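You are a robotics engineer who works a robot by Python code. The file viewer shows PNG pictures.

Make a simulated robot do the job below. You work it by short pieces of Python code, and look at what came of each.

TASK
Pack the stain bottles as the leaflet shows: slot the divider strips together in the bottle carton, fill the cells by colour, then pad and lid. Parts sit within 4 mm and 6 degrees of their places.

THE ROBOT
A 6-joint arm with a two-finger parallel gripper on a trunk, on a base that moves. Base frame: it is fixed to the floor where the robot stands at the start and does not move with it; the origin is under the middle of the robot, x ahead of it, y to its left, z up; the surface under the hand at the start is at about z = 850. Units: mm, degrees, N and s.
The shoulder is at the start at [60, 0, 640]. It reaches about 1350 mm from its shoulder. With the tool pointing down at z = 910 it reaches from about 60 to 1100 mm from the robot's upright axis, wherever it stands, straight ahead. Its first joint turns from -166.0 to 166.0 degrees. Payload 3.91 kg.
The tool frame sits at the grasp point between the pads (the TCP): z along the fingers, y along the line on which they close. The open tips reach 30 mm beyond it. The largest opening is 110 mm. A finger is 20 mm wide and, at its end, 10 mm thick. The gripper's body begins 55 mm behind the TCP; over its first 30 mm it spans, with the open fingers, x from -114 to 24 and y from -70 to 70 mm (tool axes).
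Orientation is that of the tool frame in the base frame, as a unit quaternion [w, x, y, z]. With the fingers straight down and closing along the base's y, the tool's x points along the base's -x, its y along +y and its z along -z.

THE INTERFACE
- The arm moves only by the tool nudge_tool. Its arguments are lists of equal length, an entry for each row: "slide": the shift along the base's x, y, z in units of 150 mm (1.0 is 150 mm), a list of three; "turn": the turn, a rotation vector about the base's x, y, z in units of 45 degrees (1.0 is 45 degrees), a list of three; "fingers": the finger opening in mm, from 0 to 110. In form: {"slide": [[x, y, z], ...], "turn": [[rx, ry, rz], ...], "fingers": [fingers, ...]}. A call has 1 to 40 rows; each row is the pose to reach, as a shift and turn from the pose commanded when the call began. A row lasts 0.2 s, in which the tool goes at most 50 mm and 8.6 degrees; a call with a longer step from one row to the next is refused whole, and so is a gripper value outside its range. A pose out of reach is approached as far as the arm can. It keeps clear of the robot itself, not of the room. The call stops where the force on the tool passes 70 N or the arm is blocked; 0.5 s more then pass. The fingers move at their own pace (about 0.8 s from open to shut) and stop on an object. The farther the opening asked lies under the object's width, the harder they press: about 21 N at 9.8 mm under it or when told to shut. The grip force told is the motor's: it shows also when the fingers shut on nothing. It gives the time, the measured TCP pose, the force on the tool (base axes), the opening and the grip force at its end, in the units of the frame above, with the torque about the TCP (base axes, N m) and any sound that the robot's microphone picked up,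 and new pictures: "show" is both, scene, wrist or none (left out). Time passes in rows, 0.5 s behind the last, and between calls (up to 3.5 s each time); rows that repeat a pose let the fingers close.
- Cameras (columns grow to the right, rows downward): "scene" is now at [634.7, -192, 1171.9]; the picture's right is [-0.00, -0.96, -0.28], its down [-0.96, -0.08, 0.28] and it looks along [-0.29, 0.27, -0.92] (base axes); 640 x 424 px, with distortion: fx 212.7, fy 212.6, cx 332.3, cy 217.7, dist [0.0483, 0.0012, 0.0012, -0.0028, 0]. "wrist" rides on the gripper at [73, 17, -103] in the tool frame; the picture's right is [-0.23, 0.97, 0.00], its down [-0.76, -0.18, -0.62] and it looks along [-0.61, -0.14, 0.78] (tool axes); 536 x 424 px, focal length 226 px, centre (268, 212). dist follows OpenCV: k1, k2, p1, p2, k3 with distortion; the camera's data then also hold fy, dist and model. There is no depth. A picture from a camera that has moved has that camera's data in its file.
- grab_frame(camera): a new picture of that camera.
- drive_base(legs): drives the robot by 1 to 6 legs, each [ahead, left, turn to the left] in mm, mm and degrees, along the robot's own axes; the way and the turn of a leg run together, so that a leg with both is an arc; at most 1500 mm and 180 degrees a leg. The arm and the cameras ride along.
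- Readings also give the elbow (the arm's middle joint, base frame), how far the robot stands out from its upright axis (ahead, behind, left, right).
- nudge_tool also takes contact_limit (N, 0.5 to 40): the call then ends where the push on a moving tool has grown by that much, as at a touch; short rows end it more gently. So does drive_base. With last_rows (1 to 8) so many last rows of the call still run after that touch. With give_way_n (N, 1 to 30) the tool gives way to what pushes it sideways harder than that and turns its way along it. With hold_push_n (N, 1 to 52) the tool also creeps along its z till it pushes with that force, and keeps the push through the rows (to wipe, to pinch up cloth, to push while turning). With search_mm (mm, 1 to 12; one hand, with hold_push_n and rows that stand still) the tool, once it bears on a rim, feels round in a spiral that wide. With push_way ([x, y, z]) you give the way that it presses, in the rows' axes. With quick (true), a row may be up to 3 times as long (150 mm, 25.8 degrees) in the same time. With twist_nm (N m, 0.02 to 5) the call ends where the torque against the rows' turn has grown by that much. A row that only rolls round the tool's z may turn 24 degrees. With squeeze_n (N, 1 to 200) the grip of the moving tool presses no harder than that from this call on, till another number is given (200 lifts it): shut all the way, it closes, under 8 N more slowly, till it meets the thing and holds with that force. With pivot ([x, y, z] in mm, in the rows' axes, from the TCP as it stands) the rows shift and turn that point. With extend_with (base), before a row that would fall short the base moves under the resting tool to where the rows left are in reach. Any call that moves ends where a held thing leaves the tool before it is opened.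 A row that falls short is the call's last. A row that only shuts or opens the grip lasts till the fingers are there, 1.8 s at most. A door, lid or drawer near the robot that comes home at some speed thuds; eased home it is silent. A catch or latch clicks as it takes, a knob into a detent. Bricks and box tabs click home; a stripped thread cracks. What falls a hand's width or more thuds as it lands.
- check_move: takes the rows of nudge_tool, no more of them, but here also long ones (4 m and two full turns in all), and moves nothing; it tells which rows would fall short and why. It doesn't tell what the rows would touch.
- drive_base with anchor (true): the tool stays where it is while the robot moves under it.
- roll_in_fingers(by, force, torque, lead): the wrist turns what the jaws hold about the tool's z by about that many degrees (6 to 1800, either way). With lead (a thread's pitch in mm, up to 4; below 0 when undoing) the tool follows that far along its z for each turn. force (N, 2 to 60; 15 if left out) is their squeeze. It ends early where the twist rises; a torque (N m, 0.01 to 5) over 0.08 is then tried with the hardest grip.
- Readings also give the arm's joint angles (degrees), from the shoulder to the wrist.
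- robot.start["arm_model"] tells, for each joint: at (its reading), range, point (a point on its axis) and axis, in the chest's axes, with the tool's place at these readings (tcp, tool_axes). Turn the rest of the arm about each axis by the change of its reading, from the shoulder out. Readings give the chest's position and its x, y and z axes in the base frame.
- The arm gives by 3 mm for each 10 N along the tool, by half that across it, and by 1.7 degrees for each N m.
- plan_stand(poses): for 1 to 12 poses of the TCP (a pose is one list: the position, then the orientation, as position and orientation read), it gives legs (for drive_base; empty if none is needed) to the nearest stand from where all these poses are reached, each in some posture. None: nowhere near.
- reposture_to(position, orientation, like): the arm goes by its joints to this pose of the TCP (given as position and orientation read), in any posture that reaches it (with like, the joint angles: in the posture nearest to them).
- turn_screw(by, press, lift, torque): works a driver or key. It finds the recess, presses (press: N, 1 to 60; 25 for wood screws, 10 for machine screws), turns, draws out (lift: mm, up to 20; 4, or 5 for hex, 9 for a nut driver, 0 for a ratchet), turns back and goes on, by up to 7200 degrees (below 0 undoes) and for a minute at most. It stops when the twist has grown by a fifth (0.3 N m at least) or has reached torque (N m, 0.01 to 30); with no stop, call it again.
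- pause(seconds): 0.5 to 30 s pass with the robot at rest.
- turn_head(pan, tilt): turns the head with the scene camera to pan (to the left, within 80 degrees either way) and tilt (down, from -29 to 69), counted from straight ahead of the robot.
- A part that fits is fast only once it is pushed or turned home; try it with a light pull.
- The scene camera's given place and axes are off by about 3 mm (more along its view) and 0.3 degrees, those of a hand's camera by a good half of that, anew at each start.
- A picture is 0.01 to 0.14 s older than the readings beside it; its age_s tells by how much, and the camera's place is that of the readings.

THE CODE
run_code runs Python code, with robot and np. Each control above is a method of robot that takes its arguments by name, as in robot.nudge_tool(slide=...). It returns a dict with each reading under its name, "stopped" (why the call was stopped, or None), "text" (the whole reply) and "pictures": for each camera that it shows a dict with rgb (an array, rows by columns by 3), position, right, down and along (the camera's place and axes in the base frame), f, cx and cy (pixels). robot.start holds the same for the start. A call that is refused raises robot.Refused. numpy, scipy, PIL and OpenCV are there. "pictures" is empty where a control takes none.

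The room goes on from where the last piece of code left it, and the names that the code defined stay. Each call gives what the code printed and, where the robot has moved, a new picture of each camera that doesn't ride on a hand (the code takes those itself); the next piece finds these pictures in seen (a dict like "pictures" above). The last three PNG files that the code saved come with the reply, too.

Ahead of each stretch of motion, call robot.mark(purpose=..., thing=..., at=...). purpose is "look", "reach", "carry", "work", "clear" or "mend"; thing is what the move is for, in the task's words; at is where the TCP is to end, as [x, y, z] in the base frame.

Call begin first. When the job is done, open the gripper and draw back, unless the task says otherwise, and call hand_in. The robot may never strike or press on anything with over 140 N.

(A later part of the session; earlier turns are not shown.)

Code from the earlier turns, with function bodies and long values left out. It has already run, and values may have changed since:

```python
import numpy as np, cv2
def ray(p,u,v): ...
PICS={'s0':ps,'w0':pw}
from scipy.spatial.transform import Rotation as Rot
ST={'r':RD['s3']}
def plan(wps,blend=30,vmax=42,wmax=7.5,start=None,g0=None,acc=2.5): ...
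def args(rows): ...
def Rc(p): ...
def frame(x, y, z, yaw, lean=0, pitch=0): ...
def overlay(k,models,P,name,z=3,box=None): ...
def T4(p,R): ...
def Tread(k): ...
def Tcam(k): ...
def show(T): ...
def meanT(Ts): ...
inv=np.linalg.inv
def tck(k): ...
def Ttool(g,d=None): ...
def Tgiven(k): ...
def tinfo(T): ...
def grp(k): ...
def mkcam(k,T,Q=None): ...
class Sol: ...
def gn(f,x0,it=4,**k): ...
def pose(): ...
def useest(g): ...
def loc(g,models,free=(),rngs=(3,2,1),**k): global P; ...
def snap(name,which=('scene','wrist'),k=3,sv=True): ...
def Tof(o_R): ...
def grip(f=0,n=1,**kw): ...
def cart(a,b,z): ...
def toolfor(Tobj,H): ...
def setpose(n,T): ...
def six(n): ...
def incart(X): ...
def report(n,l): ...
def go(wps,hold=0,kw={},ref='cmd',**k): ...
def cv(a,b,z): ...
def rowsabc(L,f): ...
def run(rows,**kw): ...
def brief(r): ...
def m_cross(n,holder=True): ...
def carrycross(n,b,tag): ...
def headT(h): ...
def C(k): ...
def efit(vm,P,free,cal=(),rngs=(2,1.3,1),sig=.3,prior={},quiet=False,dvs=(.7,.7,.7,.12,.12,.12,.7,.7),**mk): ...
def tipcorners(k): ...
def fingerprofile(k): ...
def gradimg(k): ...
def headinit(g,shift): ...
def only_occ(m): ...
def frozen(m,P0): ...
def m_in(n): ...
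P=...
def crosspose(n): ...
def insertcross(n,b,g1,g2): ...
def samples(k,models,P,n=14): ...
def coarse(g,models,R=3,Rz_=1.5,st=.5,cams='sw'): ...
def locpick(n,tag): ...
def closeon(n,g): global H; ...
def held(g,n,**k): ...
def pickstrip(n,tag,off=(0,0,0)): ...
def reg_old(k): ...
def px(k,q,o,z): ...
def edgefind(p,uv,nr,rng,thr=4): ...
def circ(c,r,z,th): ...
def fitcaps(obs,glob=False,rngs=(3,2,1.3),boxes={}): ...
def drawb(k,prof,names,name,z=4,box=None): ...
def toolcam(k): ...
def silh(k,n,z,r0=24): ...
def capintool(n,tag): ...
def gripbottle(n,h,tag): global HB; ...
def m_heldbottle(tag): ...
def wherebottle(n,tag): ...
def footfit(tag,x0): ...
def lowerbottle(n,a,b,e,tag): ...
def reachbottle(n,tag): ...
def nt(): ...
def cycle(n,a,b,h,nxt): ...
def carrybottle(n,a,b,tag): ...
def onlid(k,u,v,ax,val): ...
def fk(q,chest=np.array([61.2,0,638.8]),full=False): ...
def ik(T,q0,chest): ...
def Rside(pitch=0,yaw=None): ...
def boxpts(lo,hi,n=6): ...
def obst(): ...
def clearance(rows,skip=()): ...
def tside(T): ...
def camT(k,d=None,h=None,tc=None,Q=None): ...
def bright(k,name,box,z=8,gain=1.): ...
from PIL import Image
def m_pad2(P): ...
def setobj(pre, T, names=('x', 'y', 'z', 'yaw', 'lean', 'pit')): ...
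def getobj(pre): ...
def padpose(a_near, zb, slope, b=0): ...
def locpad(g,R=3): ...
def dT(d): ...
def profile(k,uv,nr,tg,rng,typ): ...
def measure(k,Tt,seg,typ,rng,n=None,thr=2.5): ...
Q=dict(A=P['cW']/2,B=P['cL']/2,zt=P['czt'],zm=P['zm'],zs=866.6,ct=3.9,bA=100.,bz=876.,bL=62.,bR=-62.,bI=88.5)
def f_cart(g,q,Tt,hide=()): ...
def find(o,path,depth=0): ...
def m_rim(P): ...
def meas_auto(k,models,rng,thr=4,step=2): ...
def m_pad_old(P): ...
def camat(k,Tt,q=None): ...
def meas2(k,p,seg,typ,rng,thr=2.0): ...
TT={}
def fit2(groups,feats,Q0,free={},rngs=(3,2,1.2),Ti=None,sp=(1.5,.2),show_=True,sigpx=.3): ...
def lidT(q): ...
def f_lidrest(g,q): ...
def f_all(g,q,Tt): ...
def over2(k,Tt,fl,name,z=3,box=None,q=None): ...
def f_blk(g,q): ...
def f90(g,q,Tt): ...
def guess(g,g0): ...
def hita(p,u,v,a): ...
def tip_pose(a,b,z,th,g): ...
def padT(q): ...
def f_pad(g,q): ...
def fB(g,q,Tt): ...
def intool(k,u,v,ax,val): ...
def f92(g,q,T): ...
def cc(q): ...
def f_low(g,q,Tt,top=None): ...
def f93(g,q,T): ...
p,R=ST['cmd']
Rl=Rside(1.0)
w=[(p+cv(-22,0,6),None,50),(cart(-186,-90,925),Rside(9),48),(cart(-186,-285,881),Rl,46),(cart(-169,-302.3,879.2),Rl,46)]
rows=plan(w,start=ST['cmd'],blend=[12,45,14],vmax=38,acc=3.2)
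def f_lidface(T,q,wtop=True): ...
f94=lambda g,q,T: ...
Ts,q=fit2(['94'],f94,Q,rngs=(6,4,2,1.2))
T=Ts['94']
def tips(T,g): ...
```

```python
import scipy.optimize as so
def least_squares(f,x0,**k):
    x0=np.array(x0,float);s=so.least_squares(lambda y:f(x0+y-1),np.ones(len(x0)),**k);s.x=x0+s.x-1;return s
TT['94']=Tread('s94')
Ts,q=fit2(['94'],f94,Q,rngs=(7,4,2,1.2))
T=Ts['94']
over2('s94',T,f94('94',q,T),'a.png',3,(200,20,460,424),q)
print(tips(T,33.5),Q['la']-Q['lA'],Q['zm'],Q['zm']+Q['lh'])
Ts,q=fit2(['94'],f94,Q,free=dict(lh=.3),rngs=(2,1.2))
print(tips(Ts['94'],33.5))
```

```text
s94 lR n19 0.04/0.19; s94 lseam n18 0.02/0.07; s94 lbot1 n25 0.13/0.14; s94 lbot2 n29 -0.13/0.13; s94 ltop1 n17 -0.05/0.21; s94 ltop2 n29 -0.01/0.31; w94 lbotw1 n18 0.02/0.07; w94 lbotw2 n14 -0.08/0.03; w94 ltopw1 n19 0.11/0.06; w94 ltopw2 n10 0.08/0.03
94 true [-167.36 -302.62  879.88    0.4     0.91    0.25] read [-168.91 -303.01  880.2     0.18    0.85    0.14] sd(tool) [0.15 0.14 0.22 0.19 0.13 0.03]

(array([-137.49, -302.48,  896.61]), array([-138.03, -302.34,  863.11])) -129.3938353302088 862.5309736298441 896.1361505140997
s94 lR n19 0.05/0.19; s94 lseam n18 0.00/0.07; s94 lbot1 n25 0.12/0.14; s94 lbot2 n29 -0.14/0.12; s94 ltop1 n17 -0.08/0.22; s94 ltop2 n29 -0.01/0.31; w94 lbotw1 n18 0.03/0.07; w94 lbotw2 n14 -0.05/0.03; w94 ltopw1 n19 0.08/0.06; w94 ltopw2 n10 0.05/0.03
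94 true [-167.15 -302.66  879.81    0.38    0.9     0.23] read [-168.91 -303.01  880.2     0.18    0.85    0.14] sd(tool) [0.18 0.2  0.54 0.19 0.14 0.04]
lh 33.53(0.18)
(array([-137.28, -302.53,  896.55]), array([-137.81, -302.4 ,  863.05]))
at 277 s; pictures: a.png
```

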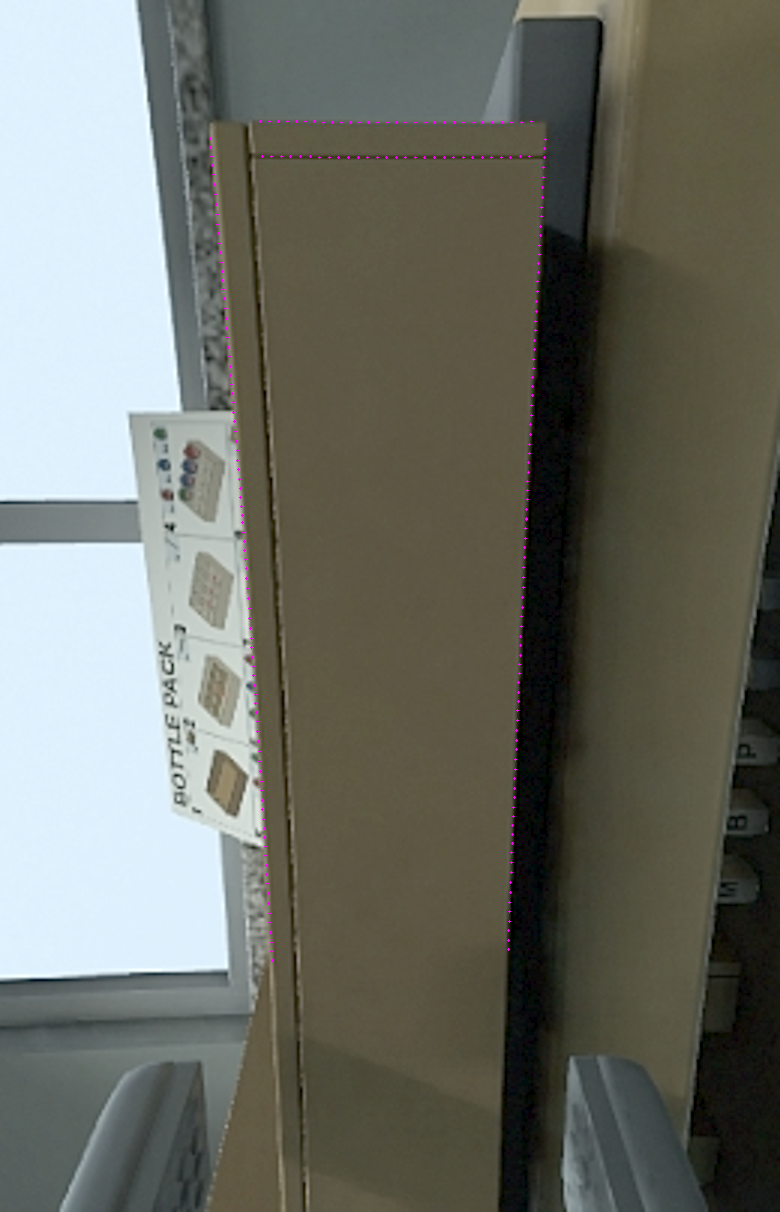

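```python
rows=rowsabc([(3,0,.1),(8,0,.2),(11,0,.2),(11.6,0,.2),(11.6,0,.2)],42)
robot.mark(purpose='reach',thing='lid',at=[float(x) for x in cart(-155.6,-302.6,880)])
run(rows)
snap('95',sv=False)
guess('95','94')
Ts,q=fit2(['95'],f94,Q,rngs=(8,4,2,1.2))
T=Ts['95']
over2('s95',T,f94('95',q,T),'a.png',3,(200,0,460,424),q)
over2('w95',T,f94('95',q,T),'b.png',4,(150,0,380,260),q)
print(tips(T,33.5),Q['la']-Q['lA'],Q['zm'],Q['zm']+Q['lh'])
```

```text
t 277.7 pose [ 338.8  -329.    880.8   -79.62    0.01   89.25] F [0.1, 0.9, 0.3] M [0.02, 0.0, -0.01] gap 42.4 grip 0.0 stop None
   read-cmd [ 1.71  0.74  1.4   0.06 -0.25  0.06]
s95 lR n22 0.02/0.12; s95 lseam n22 0.03/0.07; s95 lbot1 n30 0.11/0.12; s95 lbot2 n32 -0.17/0.13; s95 ltop1 n28 0.17/0.32; s95 ltop2 n29 -0.48/0.27; w95 lbotw1 n19 0.03/0.07; w95 lbotw2 n15 -0.11/0.05; w95 ltopw1 n20 0.20/0.09; w95 ltopw2 n11 0.24/0.04
95 true [-155.63 -302.16  880.06    0.12    0.86    0.24] read [-155.59 -301.88  880.8     0.06    0.75    0.01] sd(tool) [0.12 0.1  0.2  0.18 0.12 0.03]

(array([-125.77, -302.17,  896.81]), array([-126.27, -302.03,  863.31])) -129.3938353302088 862.5309736298441 896.1361505140997
at 278 s; pictures: scene, a.png, b.png
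```

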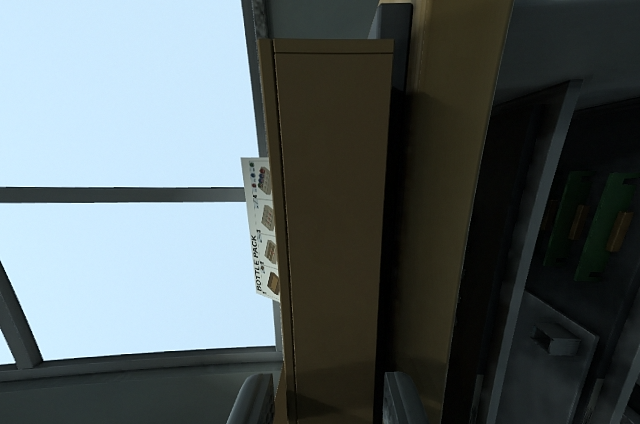

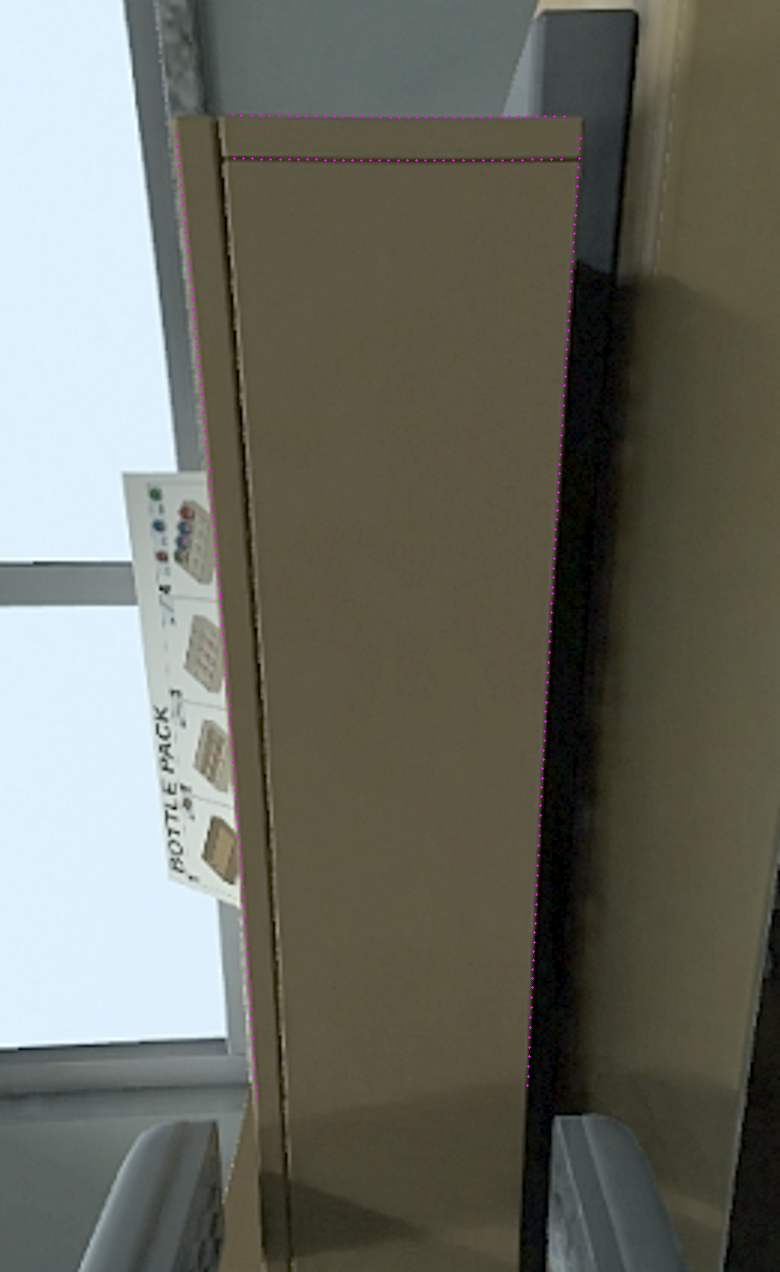

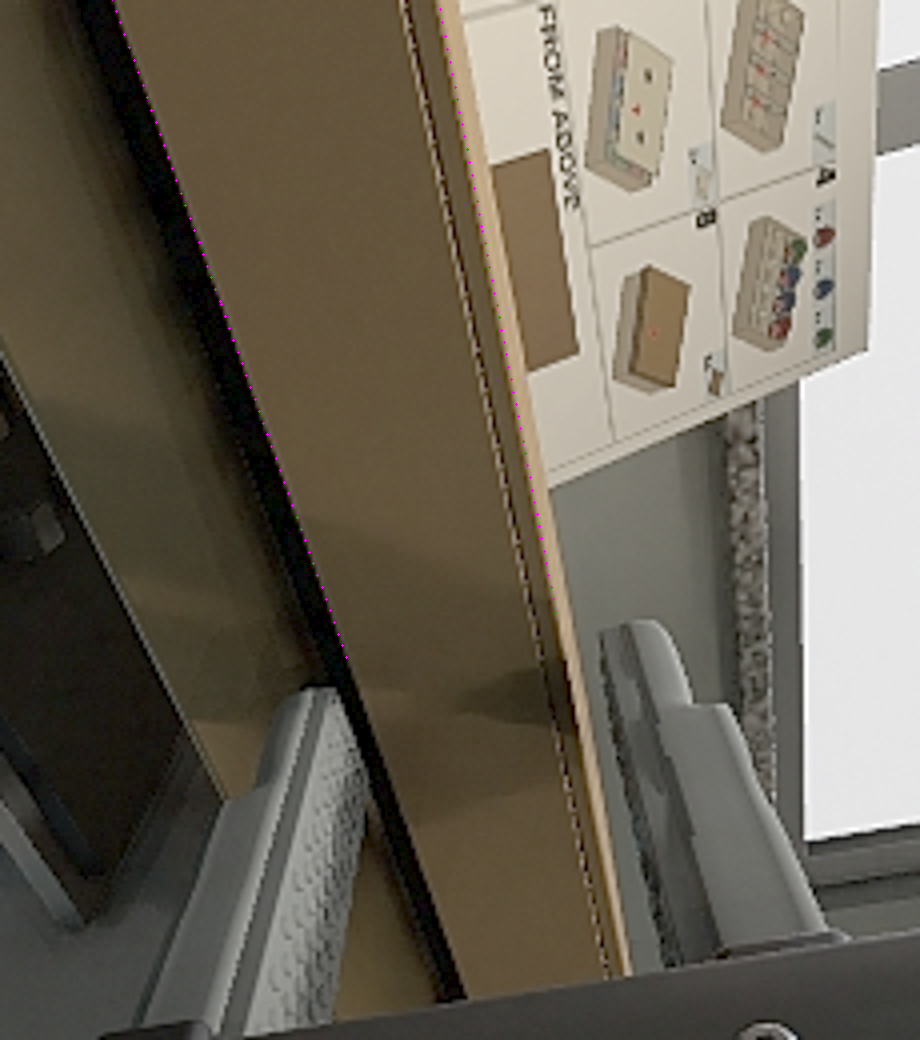

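```python
robot.mark(purpose='reach',thing='lid',at=[float(x) for x in TT['95'][:3,3]])
r=run([[0,0,0,0,0,0,33],[0,0,0,0,0,0,0]])
snap('96',sv=False)
Hl0=inv(TT['95'])@lidT(Q)
def Hl(q):
    # lid pose in tool frame: changes about the middle of the near face
    Cn=T4(np.array([-q['lA'],0,-q['lh']/2]),np.eye(3));return Hl0@Cn@dT([q['h%d'%i] for i in range(6)])@inv(Cn)
for i in range(6):Q['h%d'%i]=0.
HF={'h0':1.5,'h1':1.5,'h2':1.5,'h3':1,'h4':2,'h5':1}
def f_lidtop(T,q):
    A,B,h=q['lA'],q['lB'],q['lh'];c=lambda *x:T[:3,:3]@np.array(x,float)+T[:3,3]
    return [('lfarw','w',c(A,-20,0),c(A,B-3,0),'s')]
def inhand(g,far=False,rngs=(4,2,1.2)):
    Ts,q=fit2([g],lambda g,q,T:f_lidface(T@Hl(q),q)+(f_lidtop(T@Hl(q),q) if far else []),Q,free=HF,rngs=rngs,Ti={g:Tread('s'+g)},sp=(.01,.01))
    H_=Hl(q);A,h=q['lA'],q['lh'];n=H_[:3,0]
    for nm,pt in(('top',[-A,-6,0]),('bottom',[-A,-6,-h])):
        x=H_[:3,:3]@pt+H_[:3,3];print(nm,'edge in tool',x,'overlap %.2f'%(29.6-x[2]))
    return q
q95=inhand('95',True);q96=inhand('96',True)
Image.fromarray(PICS['s96']['rgb']).resize((1280,848),Image.LANCZOS).save('s.png')
over2('w96',TT['96'],f_lidface(TT['96']@Hl(q96),q96)+f_lidtop(TT['96']@Hl(q96),q96),'b.png',4,(150,0,380,260),q96)
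```

```text
t 278.7 pose [ 339.1  -328.7   879.1   -79.39    0.27   88.93] F [-0.2, -0.3, 0.2] M [0.0, 0.05, 0.0] gap 33.0 grip 21.0 stop None
   > mean force: [-0.02, 0.15, 0.07]
   read-cmd [ 2.01  1.04 -0.3   0.25  0.12  0.29]
s95 lR n23 0.03/0.11; s95 lseam n22 0.00/0.05; s95 lbot1 n30 0.11/0.12; s95 lbot2 n32 -0.16/0.13; s95 ltop1 n22 0.30/0.41; s95 ltop2 n32 -0.47/0.28; w95 lbotw1 n19 0.04/0.06; w95 lbotw2 n15 -0.09/0.05; w95 ltopw1 n20 0.13/0.07; w95 ltopw2 n11 0.13/0.03; w95 lfarw n22 0.03/0.06
95 true [-155.59 -301.88  880.8     0.06    0.75    0.01] read [-155.59 -301.88  880.8     0.06    0.75    0.01] sd(tool) [0.01 0.01 0.01 0.01 0.01 0.01]
h0 0.06(0.23), h1 0.07(0.09), h2 -0.02(0.05), h3 -0.02(0.03), h4 -0.15(0.08), h5 -0.10(0.15)
top edge in tool [-0.06 16.46 26.  ] overlap 3.60
bottom edge in tool [ -0.22 -17.14  26.59] overlap 3.01
s96 lR n23 0.00/0.18; s96 lseam n22 -0.09/0.05; s96 lbot1 n30 0.08/0.09; s96 lbot2 n32 -0.17/0.14; s96 ltop1 n29 0.19/0.31; s96 ltop2 n26 -0.40/0.20; w96 lbotw1 n19 0.02/0.04; w96 lbotw2 n15 -0.09/0.04; w96 ltopw1 n20 0.15/0.06; w96 ltopw2 n11 0.18/0.03; w96 lfarw n22 0.02/0.11
96 true [-155.24 -301.64  879.1     0.3     1.07    0.27] read [-155.24 -301.64  879.1     0.3     1.07    0.27] sd(tool) [0.01 0.01 0.01 0.01 0.01 0.01]
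h0 -0.22(0.22), h1 -0.03(0.08), h2 0.53(0.05), h3 -0.06(0.03), h4 -0.20(0.08), h5 0.01(0.14)
top edge in tool [-0.15 17.01 25.71] overlap 3.89
bottom edge in tool [ -0.33 -16.59  26.33] overlap 3.27
at 279 s; pictures: scene, s.png, b.png
```

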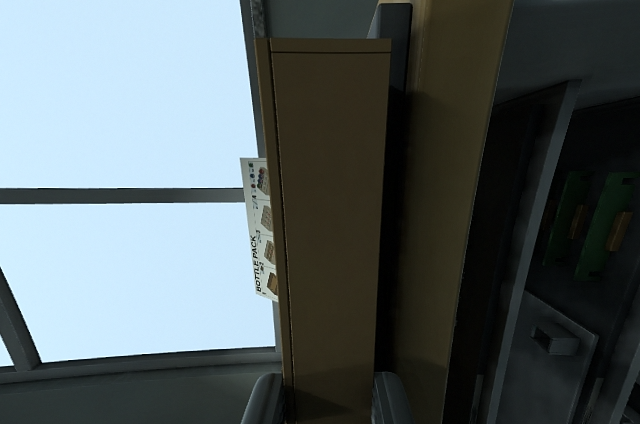

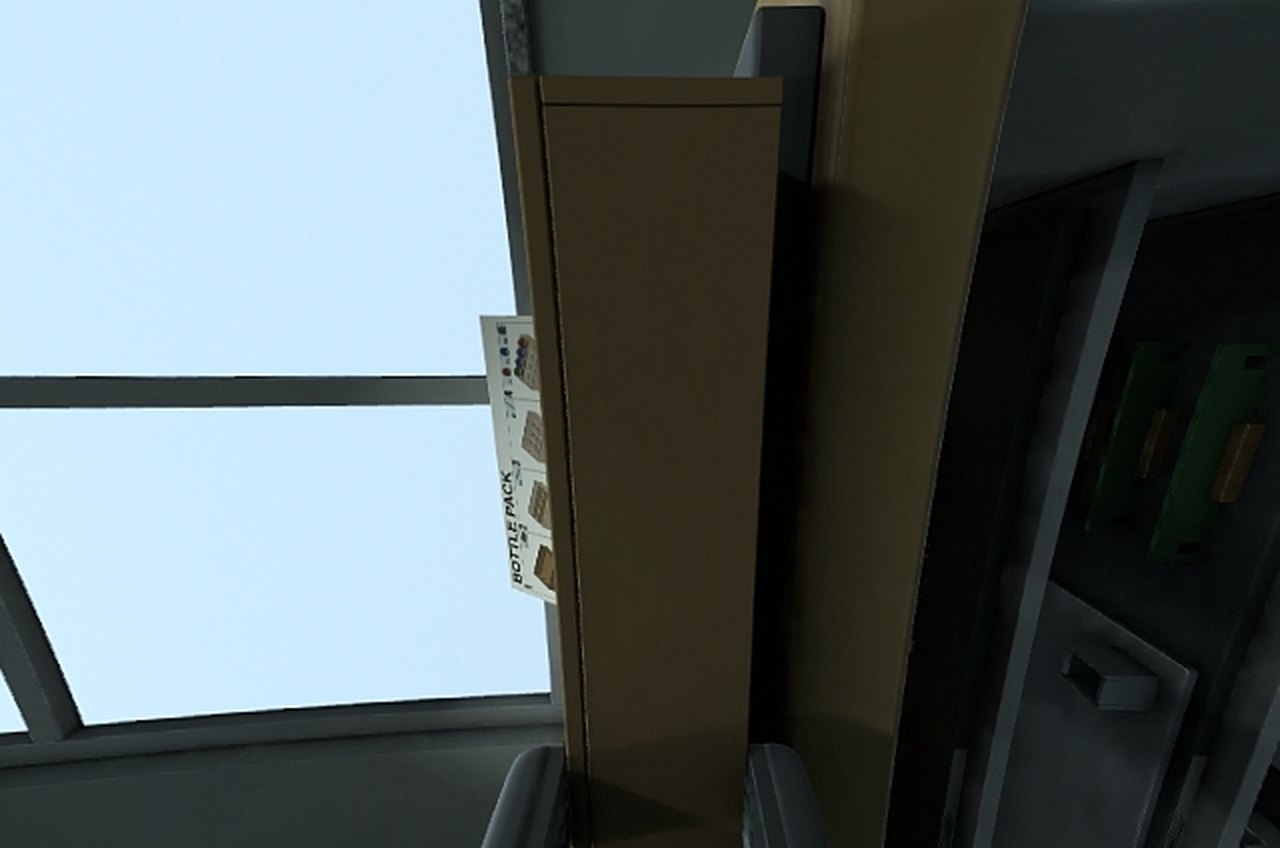

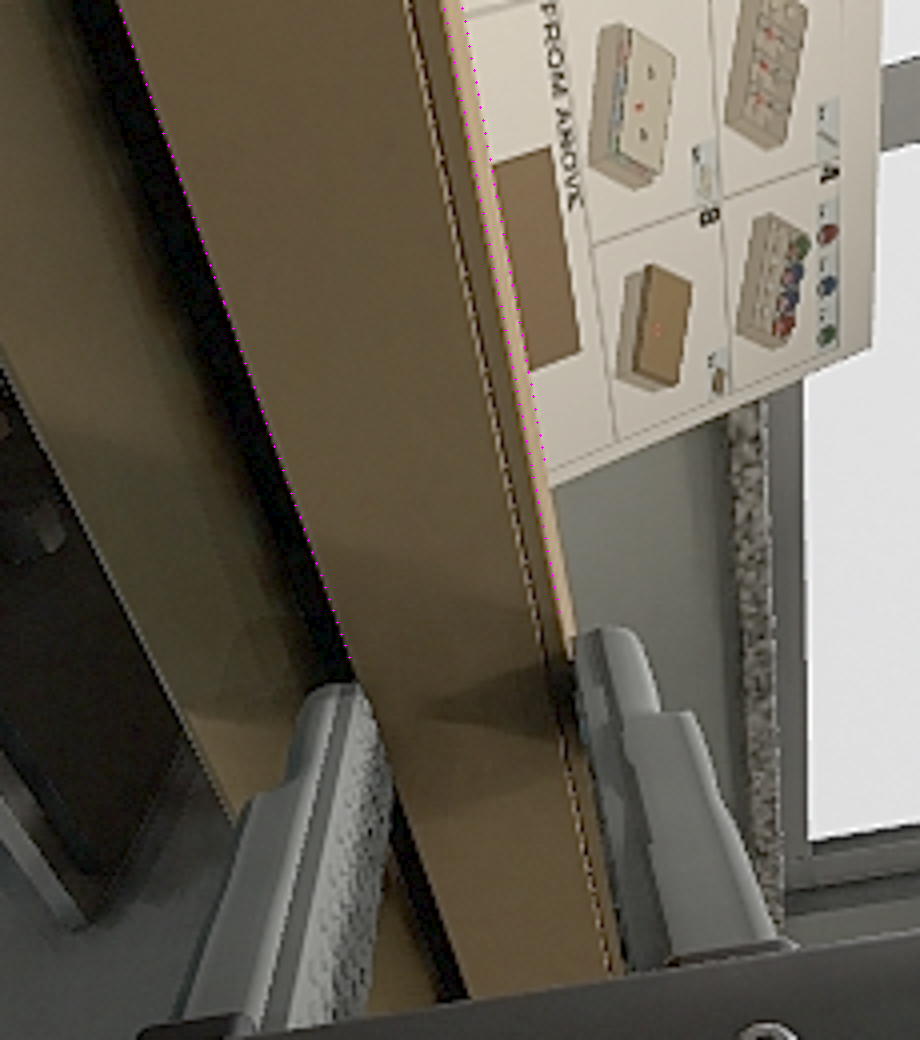

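```python
robot.mark(purpose='carry',thing='lid',at=[float(x) for x in cart(-118,-6,931)])
r=run(rowsabc([(0,0,2),(.5,0,7),(1.5,0,13),(2,0,17),(2,0,18)],0))
snap('97',sv=False)
q97=inhand('97',True)
Image.fromarray(PICS['s97']['rgb']).resize((1280,848),Image.LANCZOS).save('s.png')
over2('w97',TT['97'],f_lidface(TT['97']@Hl(q97),q97)+f_lidtop(TT['97']@Hl(q97),q97),'b.png',4,(100,0,380,260),q97)
```

```text
t 280.2 pose [ 340.6  -329.2   898.    -79.5     0.36   89.17] F [-0.3, 0.9, 0.1] M [-0.03, 0.07, -0.02] gap 33.0 grip 20.0 stop None
   read-cmd [ 1.54  0.18  0.6   0.39 -0.1   0.18]
s97 lR n23 0.43/0.19; s97 lseam n23 -0.27/0.04; s97 lbot1 n24 -0.00/0.18; s97 lbot2 n32 0.14/0.16; s97 ltop1 n7 -0.05/0.50; s97 ltop2 n21 -0.27/0.38; w97 lbotw1 n19 -0.21/0.45; w97 lbotw2 n14 -0.17/0.25; w97 ltopw1 n20 0.08/0.04; w97 ltopw2 n11 0.09/0.02; w97 lfarw n23 0.01/0.17
97 true [-153.85 -302.4   898.      0.18    0.83    0.36] read [-153.85 -302.4   898.      0.18    0.83    0.36] sd(tool) [0.01 0.01 0.01 0.01 0.01 0.01]
h0 0.05(0.23), h1 0.58(0.09), h2 0.51(0.05), h3 -0.10(0.03), h4 -0.21(0.08), h5 -0.80(0.16)
top edge in tool [ 0.48 16.99 25.89] overlap 3.71
bottom edge in tool [  0.27 -16.61  26.52] overlap 3.08
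at 280 s; pictures: scene, s.png, b.png
```

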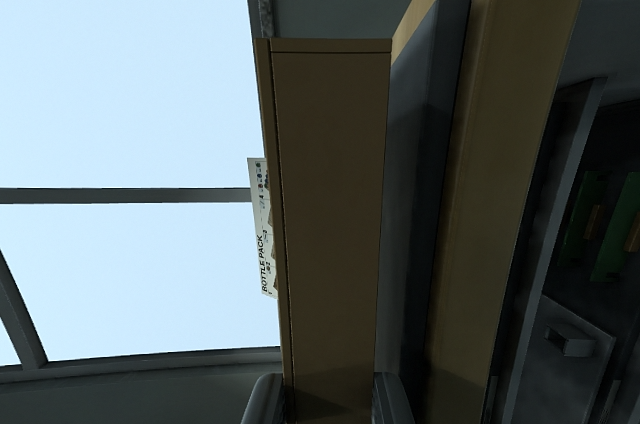

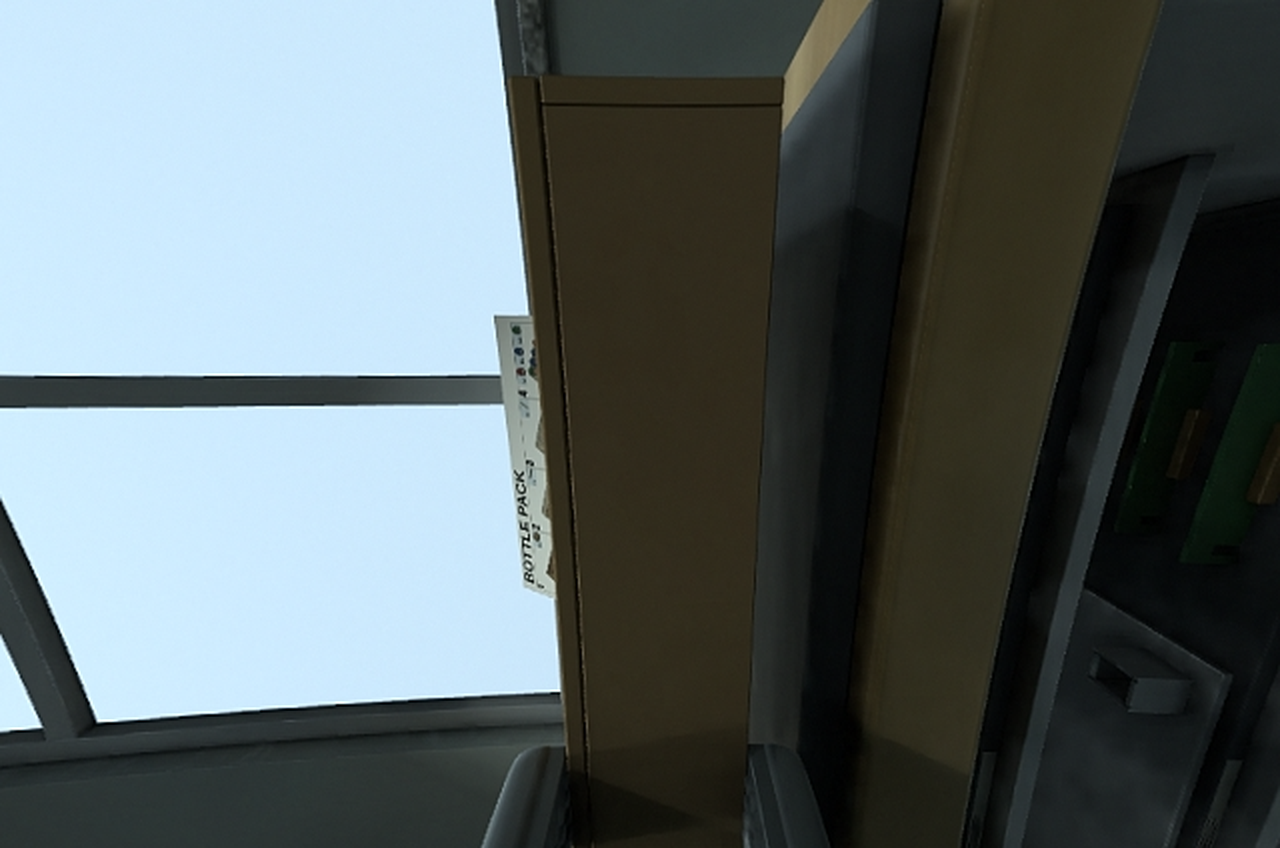

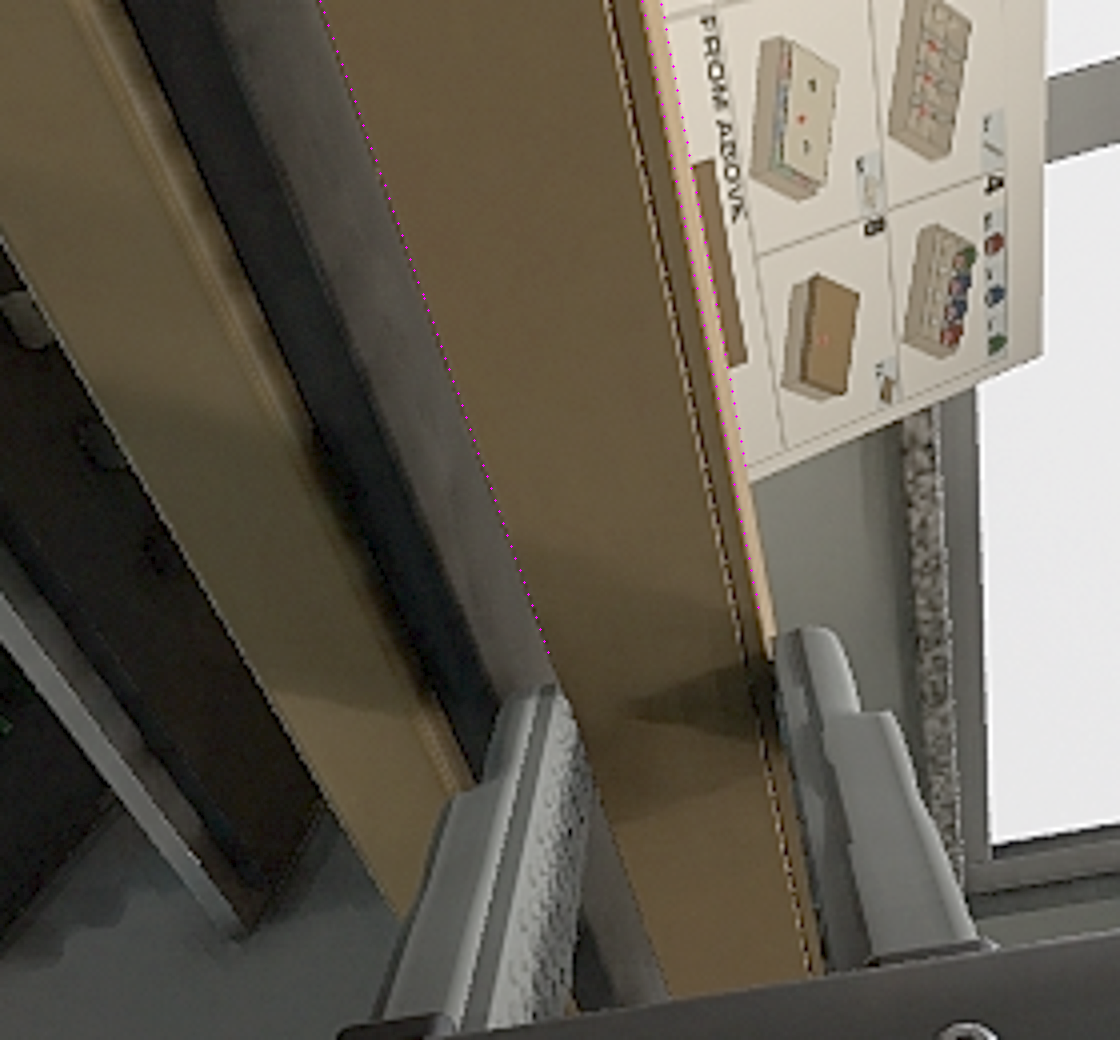

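```python
for i in range(6):Q['h%d'%i]=q96['h%d'%i]
def lidtarget(zb,q=None):
    q=q or Q;F=frame(*cart(q['ca'],q['cb'],zb+q['lh']),P['cyaw']+q['cyw']);return T4(F[0],F[1])
pt_,Rt_=toolfor(lidtarget(Q['zt']+24),Hl(Q));print(tside(T4(pt_,Rt_.as_matrix())))
offc=cv(-.8,0,-.8)
p,R=ST['cmd']
w=[(p+cv(8,8,75),None,0),(pt_+cv(-6,-230,24),Rt_,0),(pt_+offc+cv(0,0,20),Rt_,0),(pt_+offc,Rt_,0)]
rows=plan(w,start=ST['cmd'],blend=[30,40,12],vmax=32,acc=3.5)
print(np.round(rows,1))
for r_ in rows:
    T=T4(p+r_[:3],(Rot.from_rotvec(r_[3:6],degrees=True)*R).as_matrix())@Hl(Q);print(incart(T[:3,:3]@[0,Q['lB'],-Q['lh']]+T[:3,3]),end=' ')
print(robot.check_move(**args(rows))['text'])
```

```text
[-118.11   -5.77  985.63    0.11    1.06    0.3 ]
[[  0.4   0.5   4.4   0.    0.    0.    0. ]
 [  1.5   2.2  17.5   0.    0.    0.    0. ]
 [  3.4   4.9  39.3   0.    0.    0.    0. ]
 [  6.6  13.1  68.6   0.    0.    0.    0. ]
 [ 11.5  34.3  90.1   0.1   0.    0.    0. ]
 [ 15.4  61.6 103.8   0.2   0.1   0.1   0. ]
 [ 14.9  91.7 110.6   0.3   0.1   0.1   0. ]
 [ 10.7 122.2 111.2   0.3   0.1   0.1   0. ]
 [  5.9 152.8 110.5   0.3   0.1   0.1   0. ]
 [  1.  183.3 109.9   0.3   0.1   0.1   0. ]
 [ -3.8 213.8 109.2   0.3   0.1   0.1   0. ]
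 [ -8.7 244.3 108.6   0.3   0.1   0.1   0. ]
 [-13.5 274.8 107.9   0.3   0.1   0.1   0. ]
 [-16.8 295.8 104.5   0.3   0.1   0.1   0. ]
 [-17.2 298.3  91.8   0.3   0.1   0.1   0. ]
 [-17.2 298.3  87.4   0.3   0.1   0.1   0. ]]
[ -36.29 -171.31  884.13] [ -34.89 -169.92  897.23] [ -32.56 -167.59  919.05] [ -27.91 -160.09  948.46] [ -19.41 -139.94  970.06] [ -10.76 -113.67  984.  ] [ -5.9  -83.98 990.91] [ -4.53 -53.14 991.47] [ -3.84 -22.25 990.83] [ -3.14   8.64 990.18] [ -2.44  39.52 989.54] [ -1.74  70.41 988.89] [ -1.04 101.3  988.25] [ -0.56 122.58 984.79] [ -0.51 125.05 972.17] [ -0.51 125.05 967.75] every row is in reach
at 280 s; pictures: scene
```

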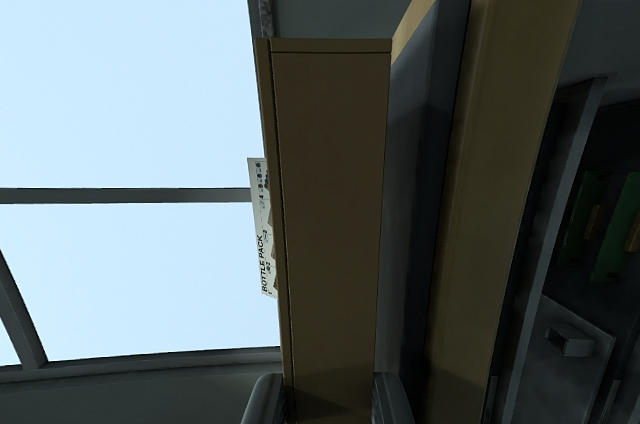

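```python
rows=plan(w,start=ST['cmd'],blend=[30,40,35],vmax=32,acc=4.5)
robot.mark(purpose='carry',thing='lid',at=[float(x) for x in pt_-[0,0,54.5]])
run(np.r_[rows,rows[-1:]])
snap('98',k=2)
```

```text
t 284.6 pose [322.4  -31.7  985.3  -79.45   0.19  89.21] F [0.3, 0.5, -1.0] M [-0.02, 0.06, 0.03] gap 33.0 grip 20.2 stop None
   read-cmd [ 0.57 -0.59  0.47 -0.06 -0.29  0.13]
at 285 s; pictures: scene, s98.png, w98.png
```

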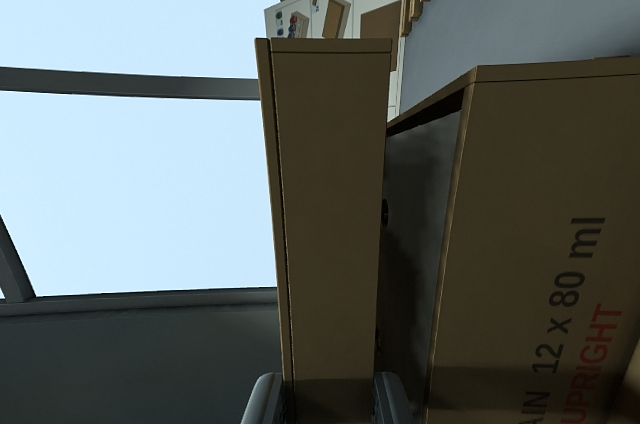

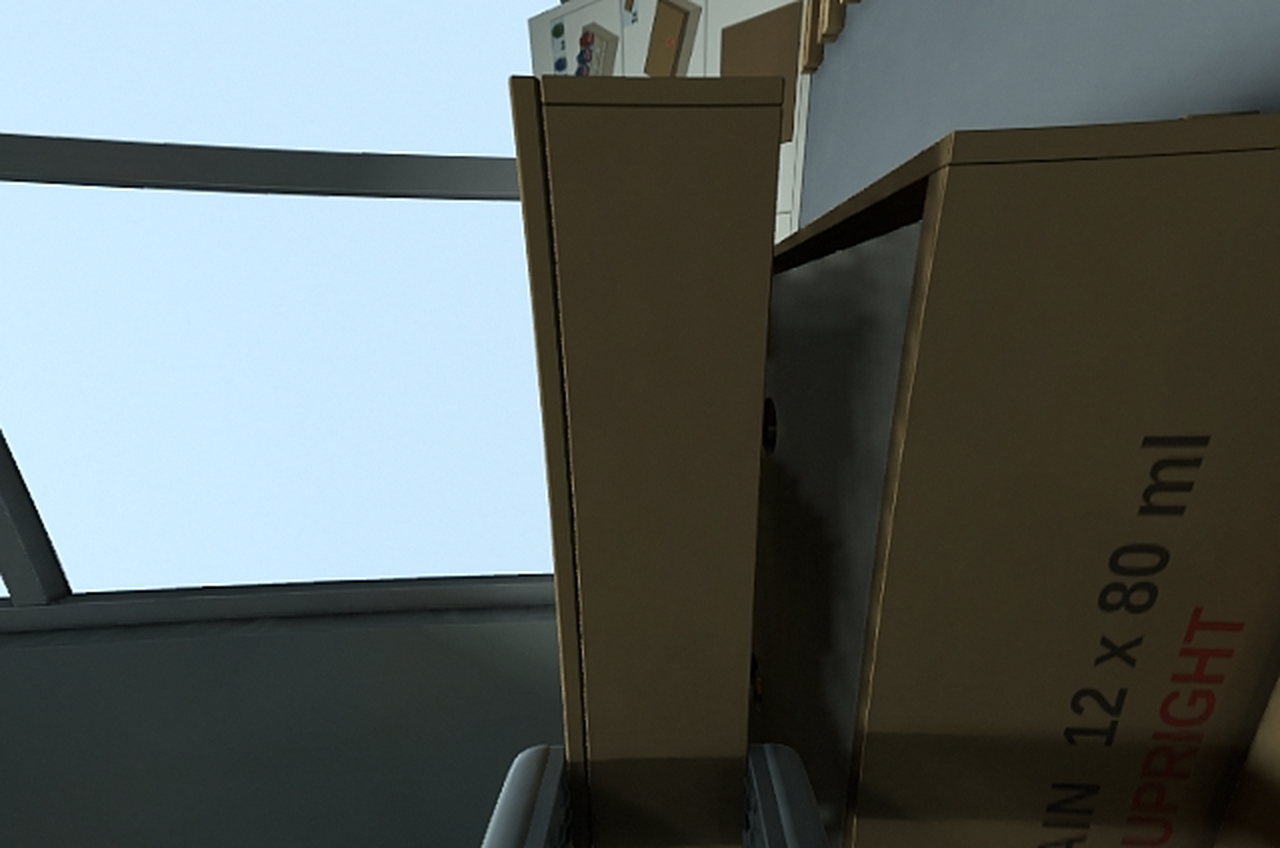

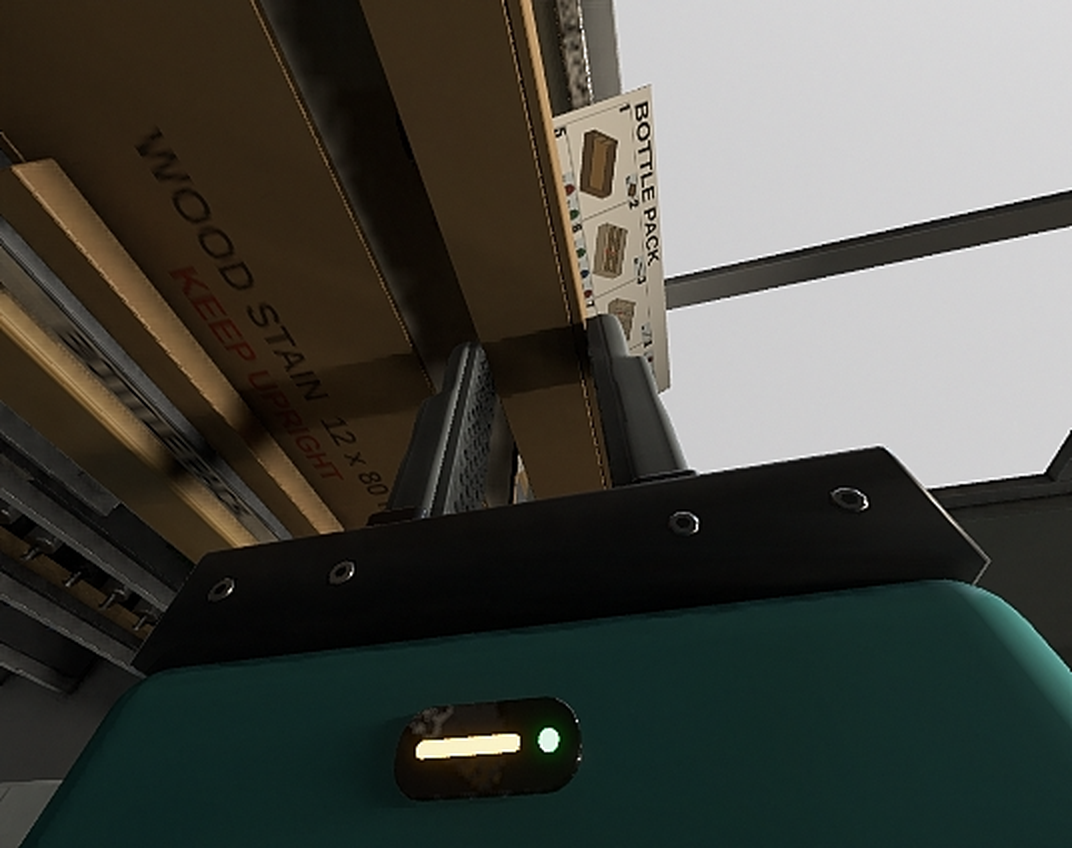

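```python
guess('98','89')
def f98(g,q,T):
    c=cc(q);A,B,zt,t=q['A'],q['B'],q['zt'],q['ct']
    L=f_low(g,q,T)+[l for l in f_blk(g,q) if l[1]=='w' or int(g)>98]
    return L+[('rimRo','s',c(-A+2,-B,zt),c(-A+45,-B,zt),'s'),('rimRi','s',c(-A+6,-B+t,zt),c(-A+50,-B+t,zt),'s'),
              ('rimNi','s',c(-A+t,-B+t+1,zt),c(-A+t,-B+t+8,zt),'s'),('rimNi2','s',c(-A+t,-60,zt),c(-A+t,-25,zt),'s'),('rimWi','w',c(-A+t,20,zt),c(-A+t,B-6,zt),'s')]
Ts,q=fit2(['98'],f98,Q,rngs=(8,4,2,1.2))
over2('s98',Ts['98'],f98('98',q,None),'a.png',3,(320,0,640,424),q)
over2('w98',Ts['98'],f98('98',q,None),'b.png',4,(0,0,300,270),q)
# window bar edges
def baredges(k,u=120):
    im=PICS[k]['rgb'].astype(float).mean(2)[:,u-2:u+3].mean(1);d=np.diff(im[:260]);return np.argmin(d)+.5,np.argmax(d)+.5
def line2(g,v,u=120):
    o,d=ray(camat('s'+g,TT[g]),u,v);o2=incart(o);d2=incart(o+d)-o2;return o2,d2
for g in['85','88','95','89','98']:
    e=baredges('s'+g);print(g,e,[(lambda o,d:o+d*(470-o[0])/d[0])(*line2(g,v)) for v in e])
```

```text
s98 corner n25 -0.08/0.18; s98 seamV n29 0.13/0.13; s98 seamS n0 0.00/0.00; s98 botS n0 0.00/0.00; w98 seamW n2 -0.05/0.04; w98 botW n0 0.00/0.00; w98 bTw n35 -0.05/0.05; w98 bBw n32 0.11/0.09; w98 bLw n0 0.00/0.00; s98 rimRo n14 0.24/0.05; s98 rimRi n12 -0.35/0.07; s98 rimNi n5 -0.00/0.02; s98 rimNi2 n16 -0.07/0.09; w98 rimWi n29 0.07/0.04
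98 true [-118.27   -6.04  985.92    0.23    0.81    0.18] read [-118.45   -6.45  985.3     0.23    0.79    0.19] sd(tool) [0.27 0.17 0.46 0.15 0.13 0.07]

85 (np.float64(180.5), np.float64(193.5)) [array([ 470.  , -312.71, 1596.23]), array([ 470.  , -269.4 , 1608.06])]
88 (np.float64(172.5), np.float64(186.5)) [array([ 470.  , -308.31, 1608.82]), array([ 470.  , -267.22, 1619.6 ])]
95 (np.float64(186.5), np.float64(201.5)) [array([ 470.  , -313.1 , 1485.91]), array([ 470.  , -268.74, 1497.23])]
89 (np.float64(71.5), np.float64(94.5)) [array([ 470.  , -290.14, 1446.94]), array([ 470.  , -241.84, 1461.24])]
98 (np.float64(73.5), np.float64(96.5)) [array([ 470.  , -290.76, 1478.96]), array([ 470.  , -242.13, 1493.75])]
at 285 s; pictures: a.png, b.png
```

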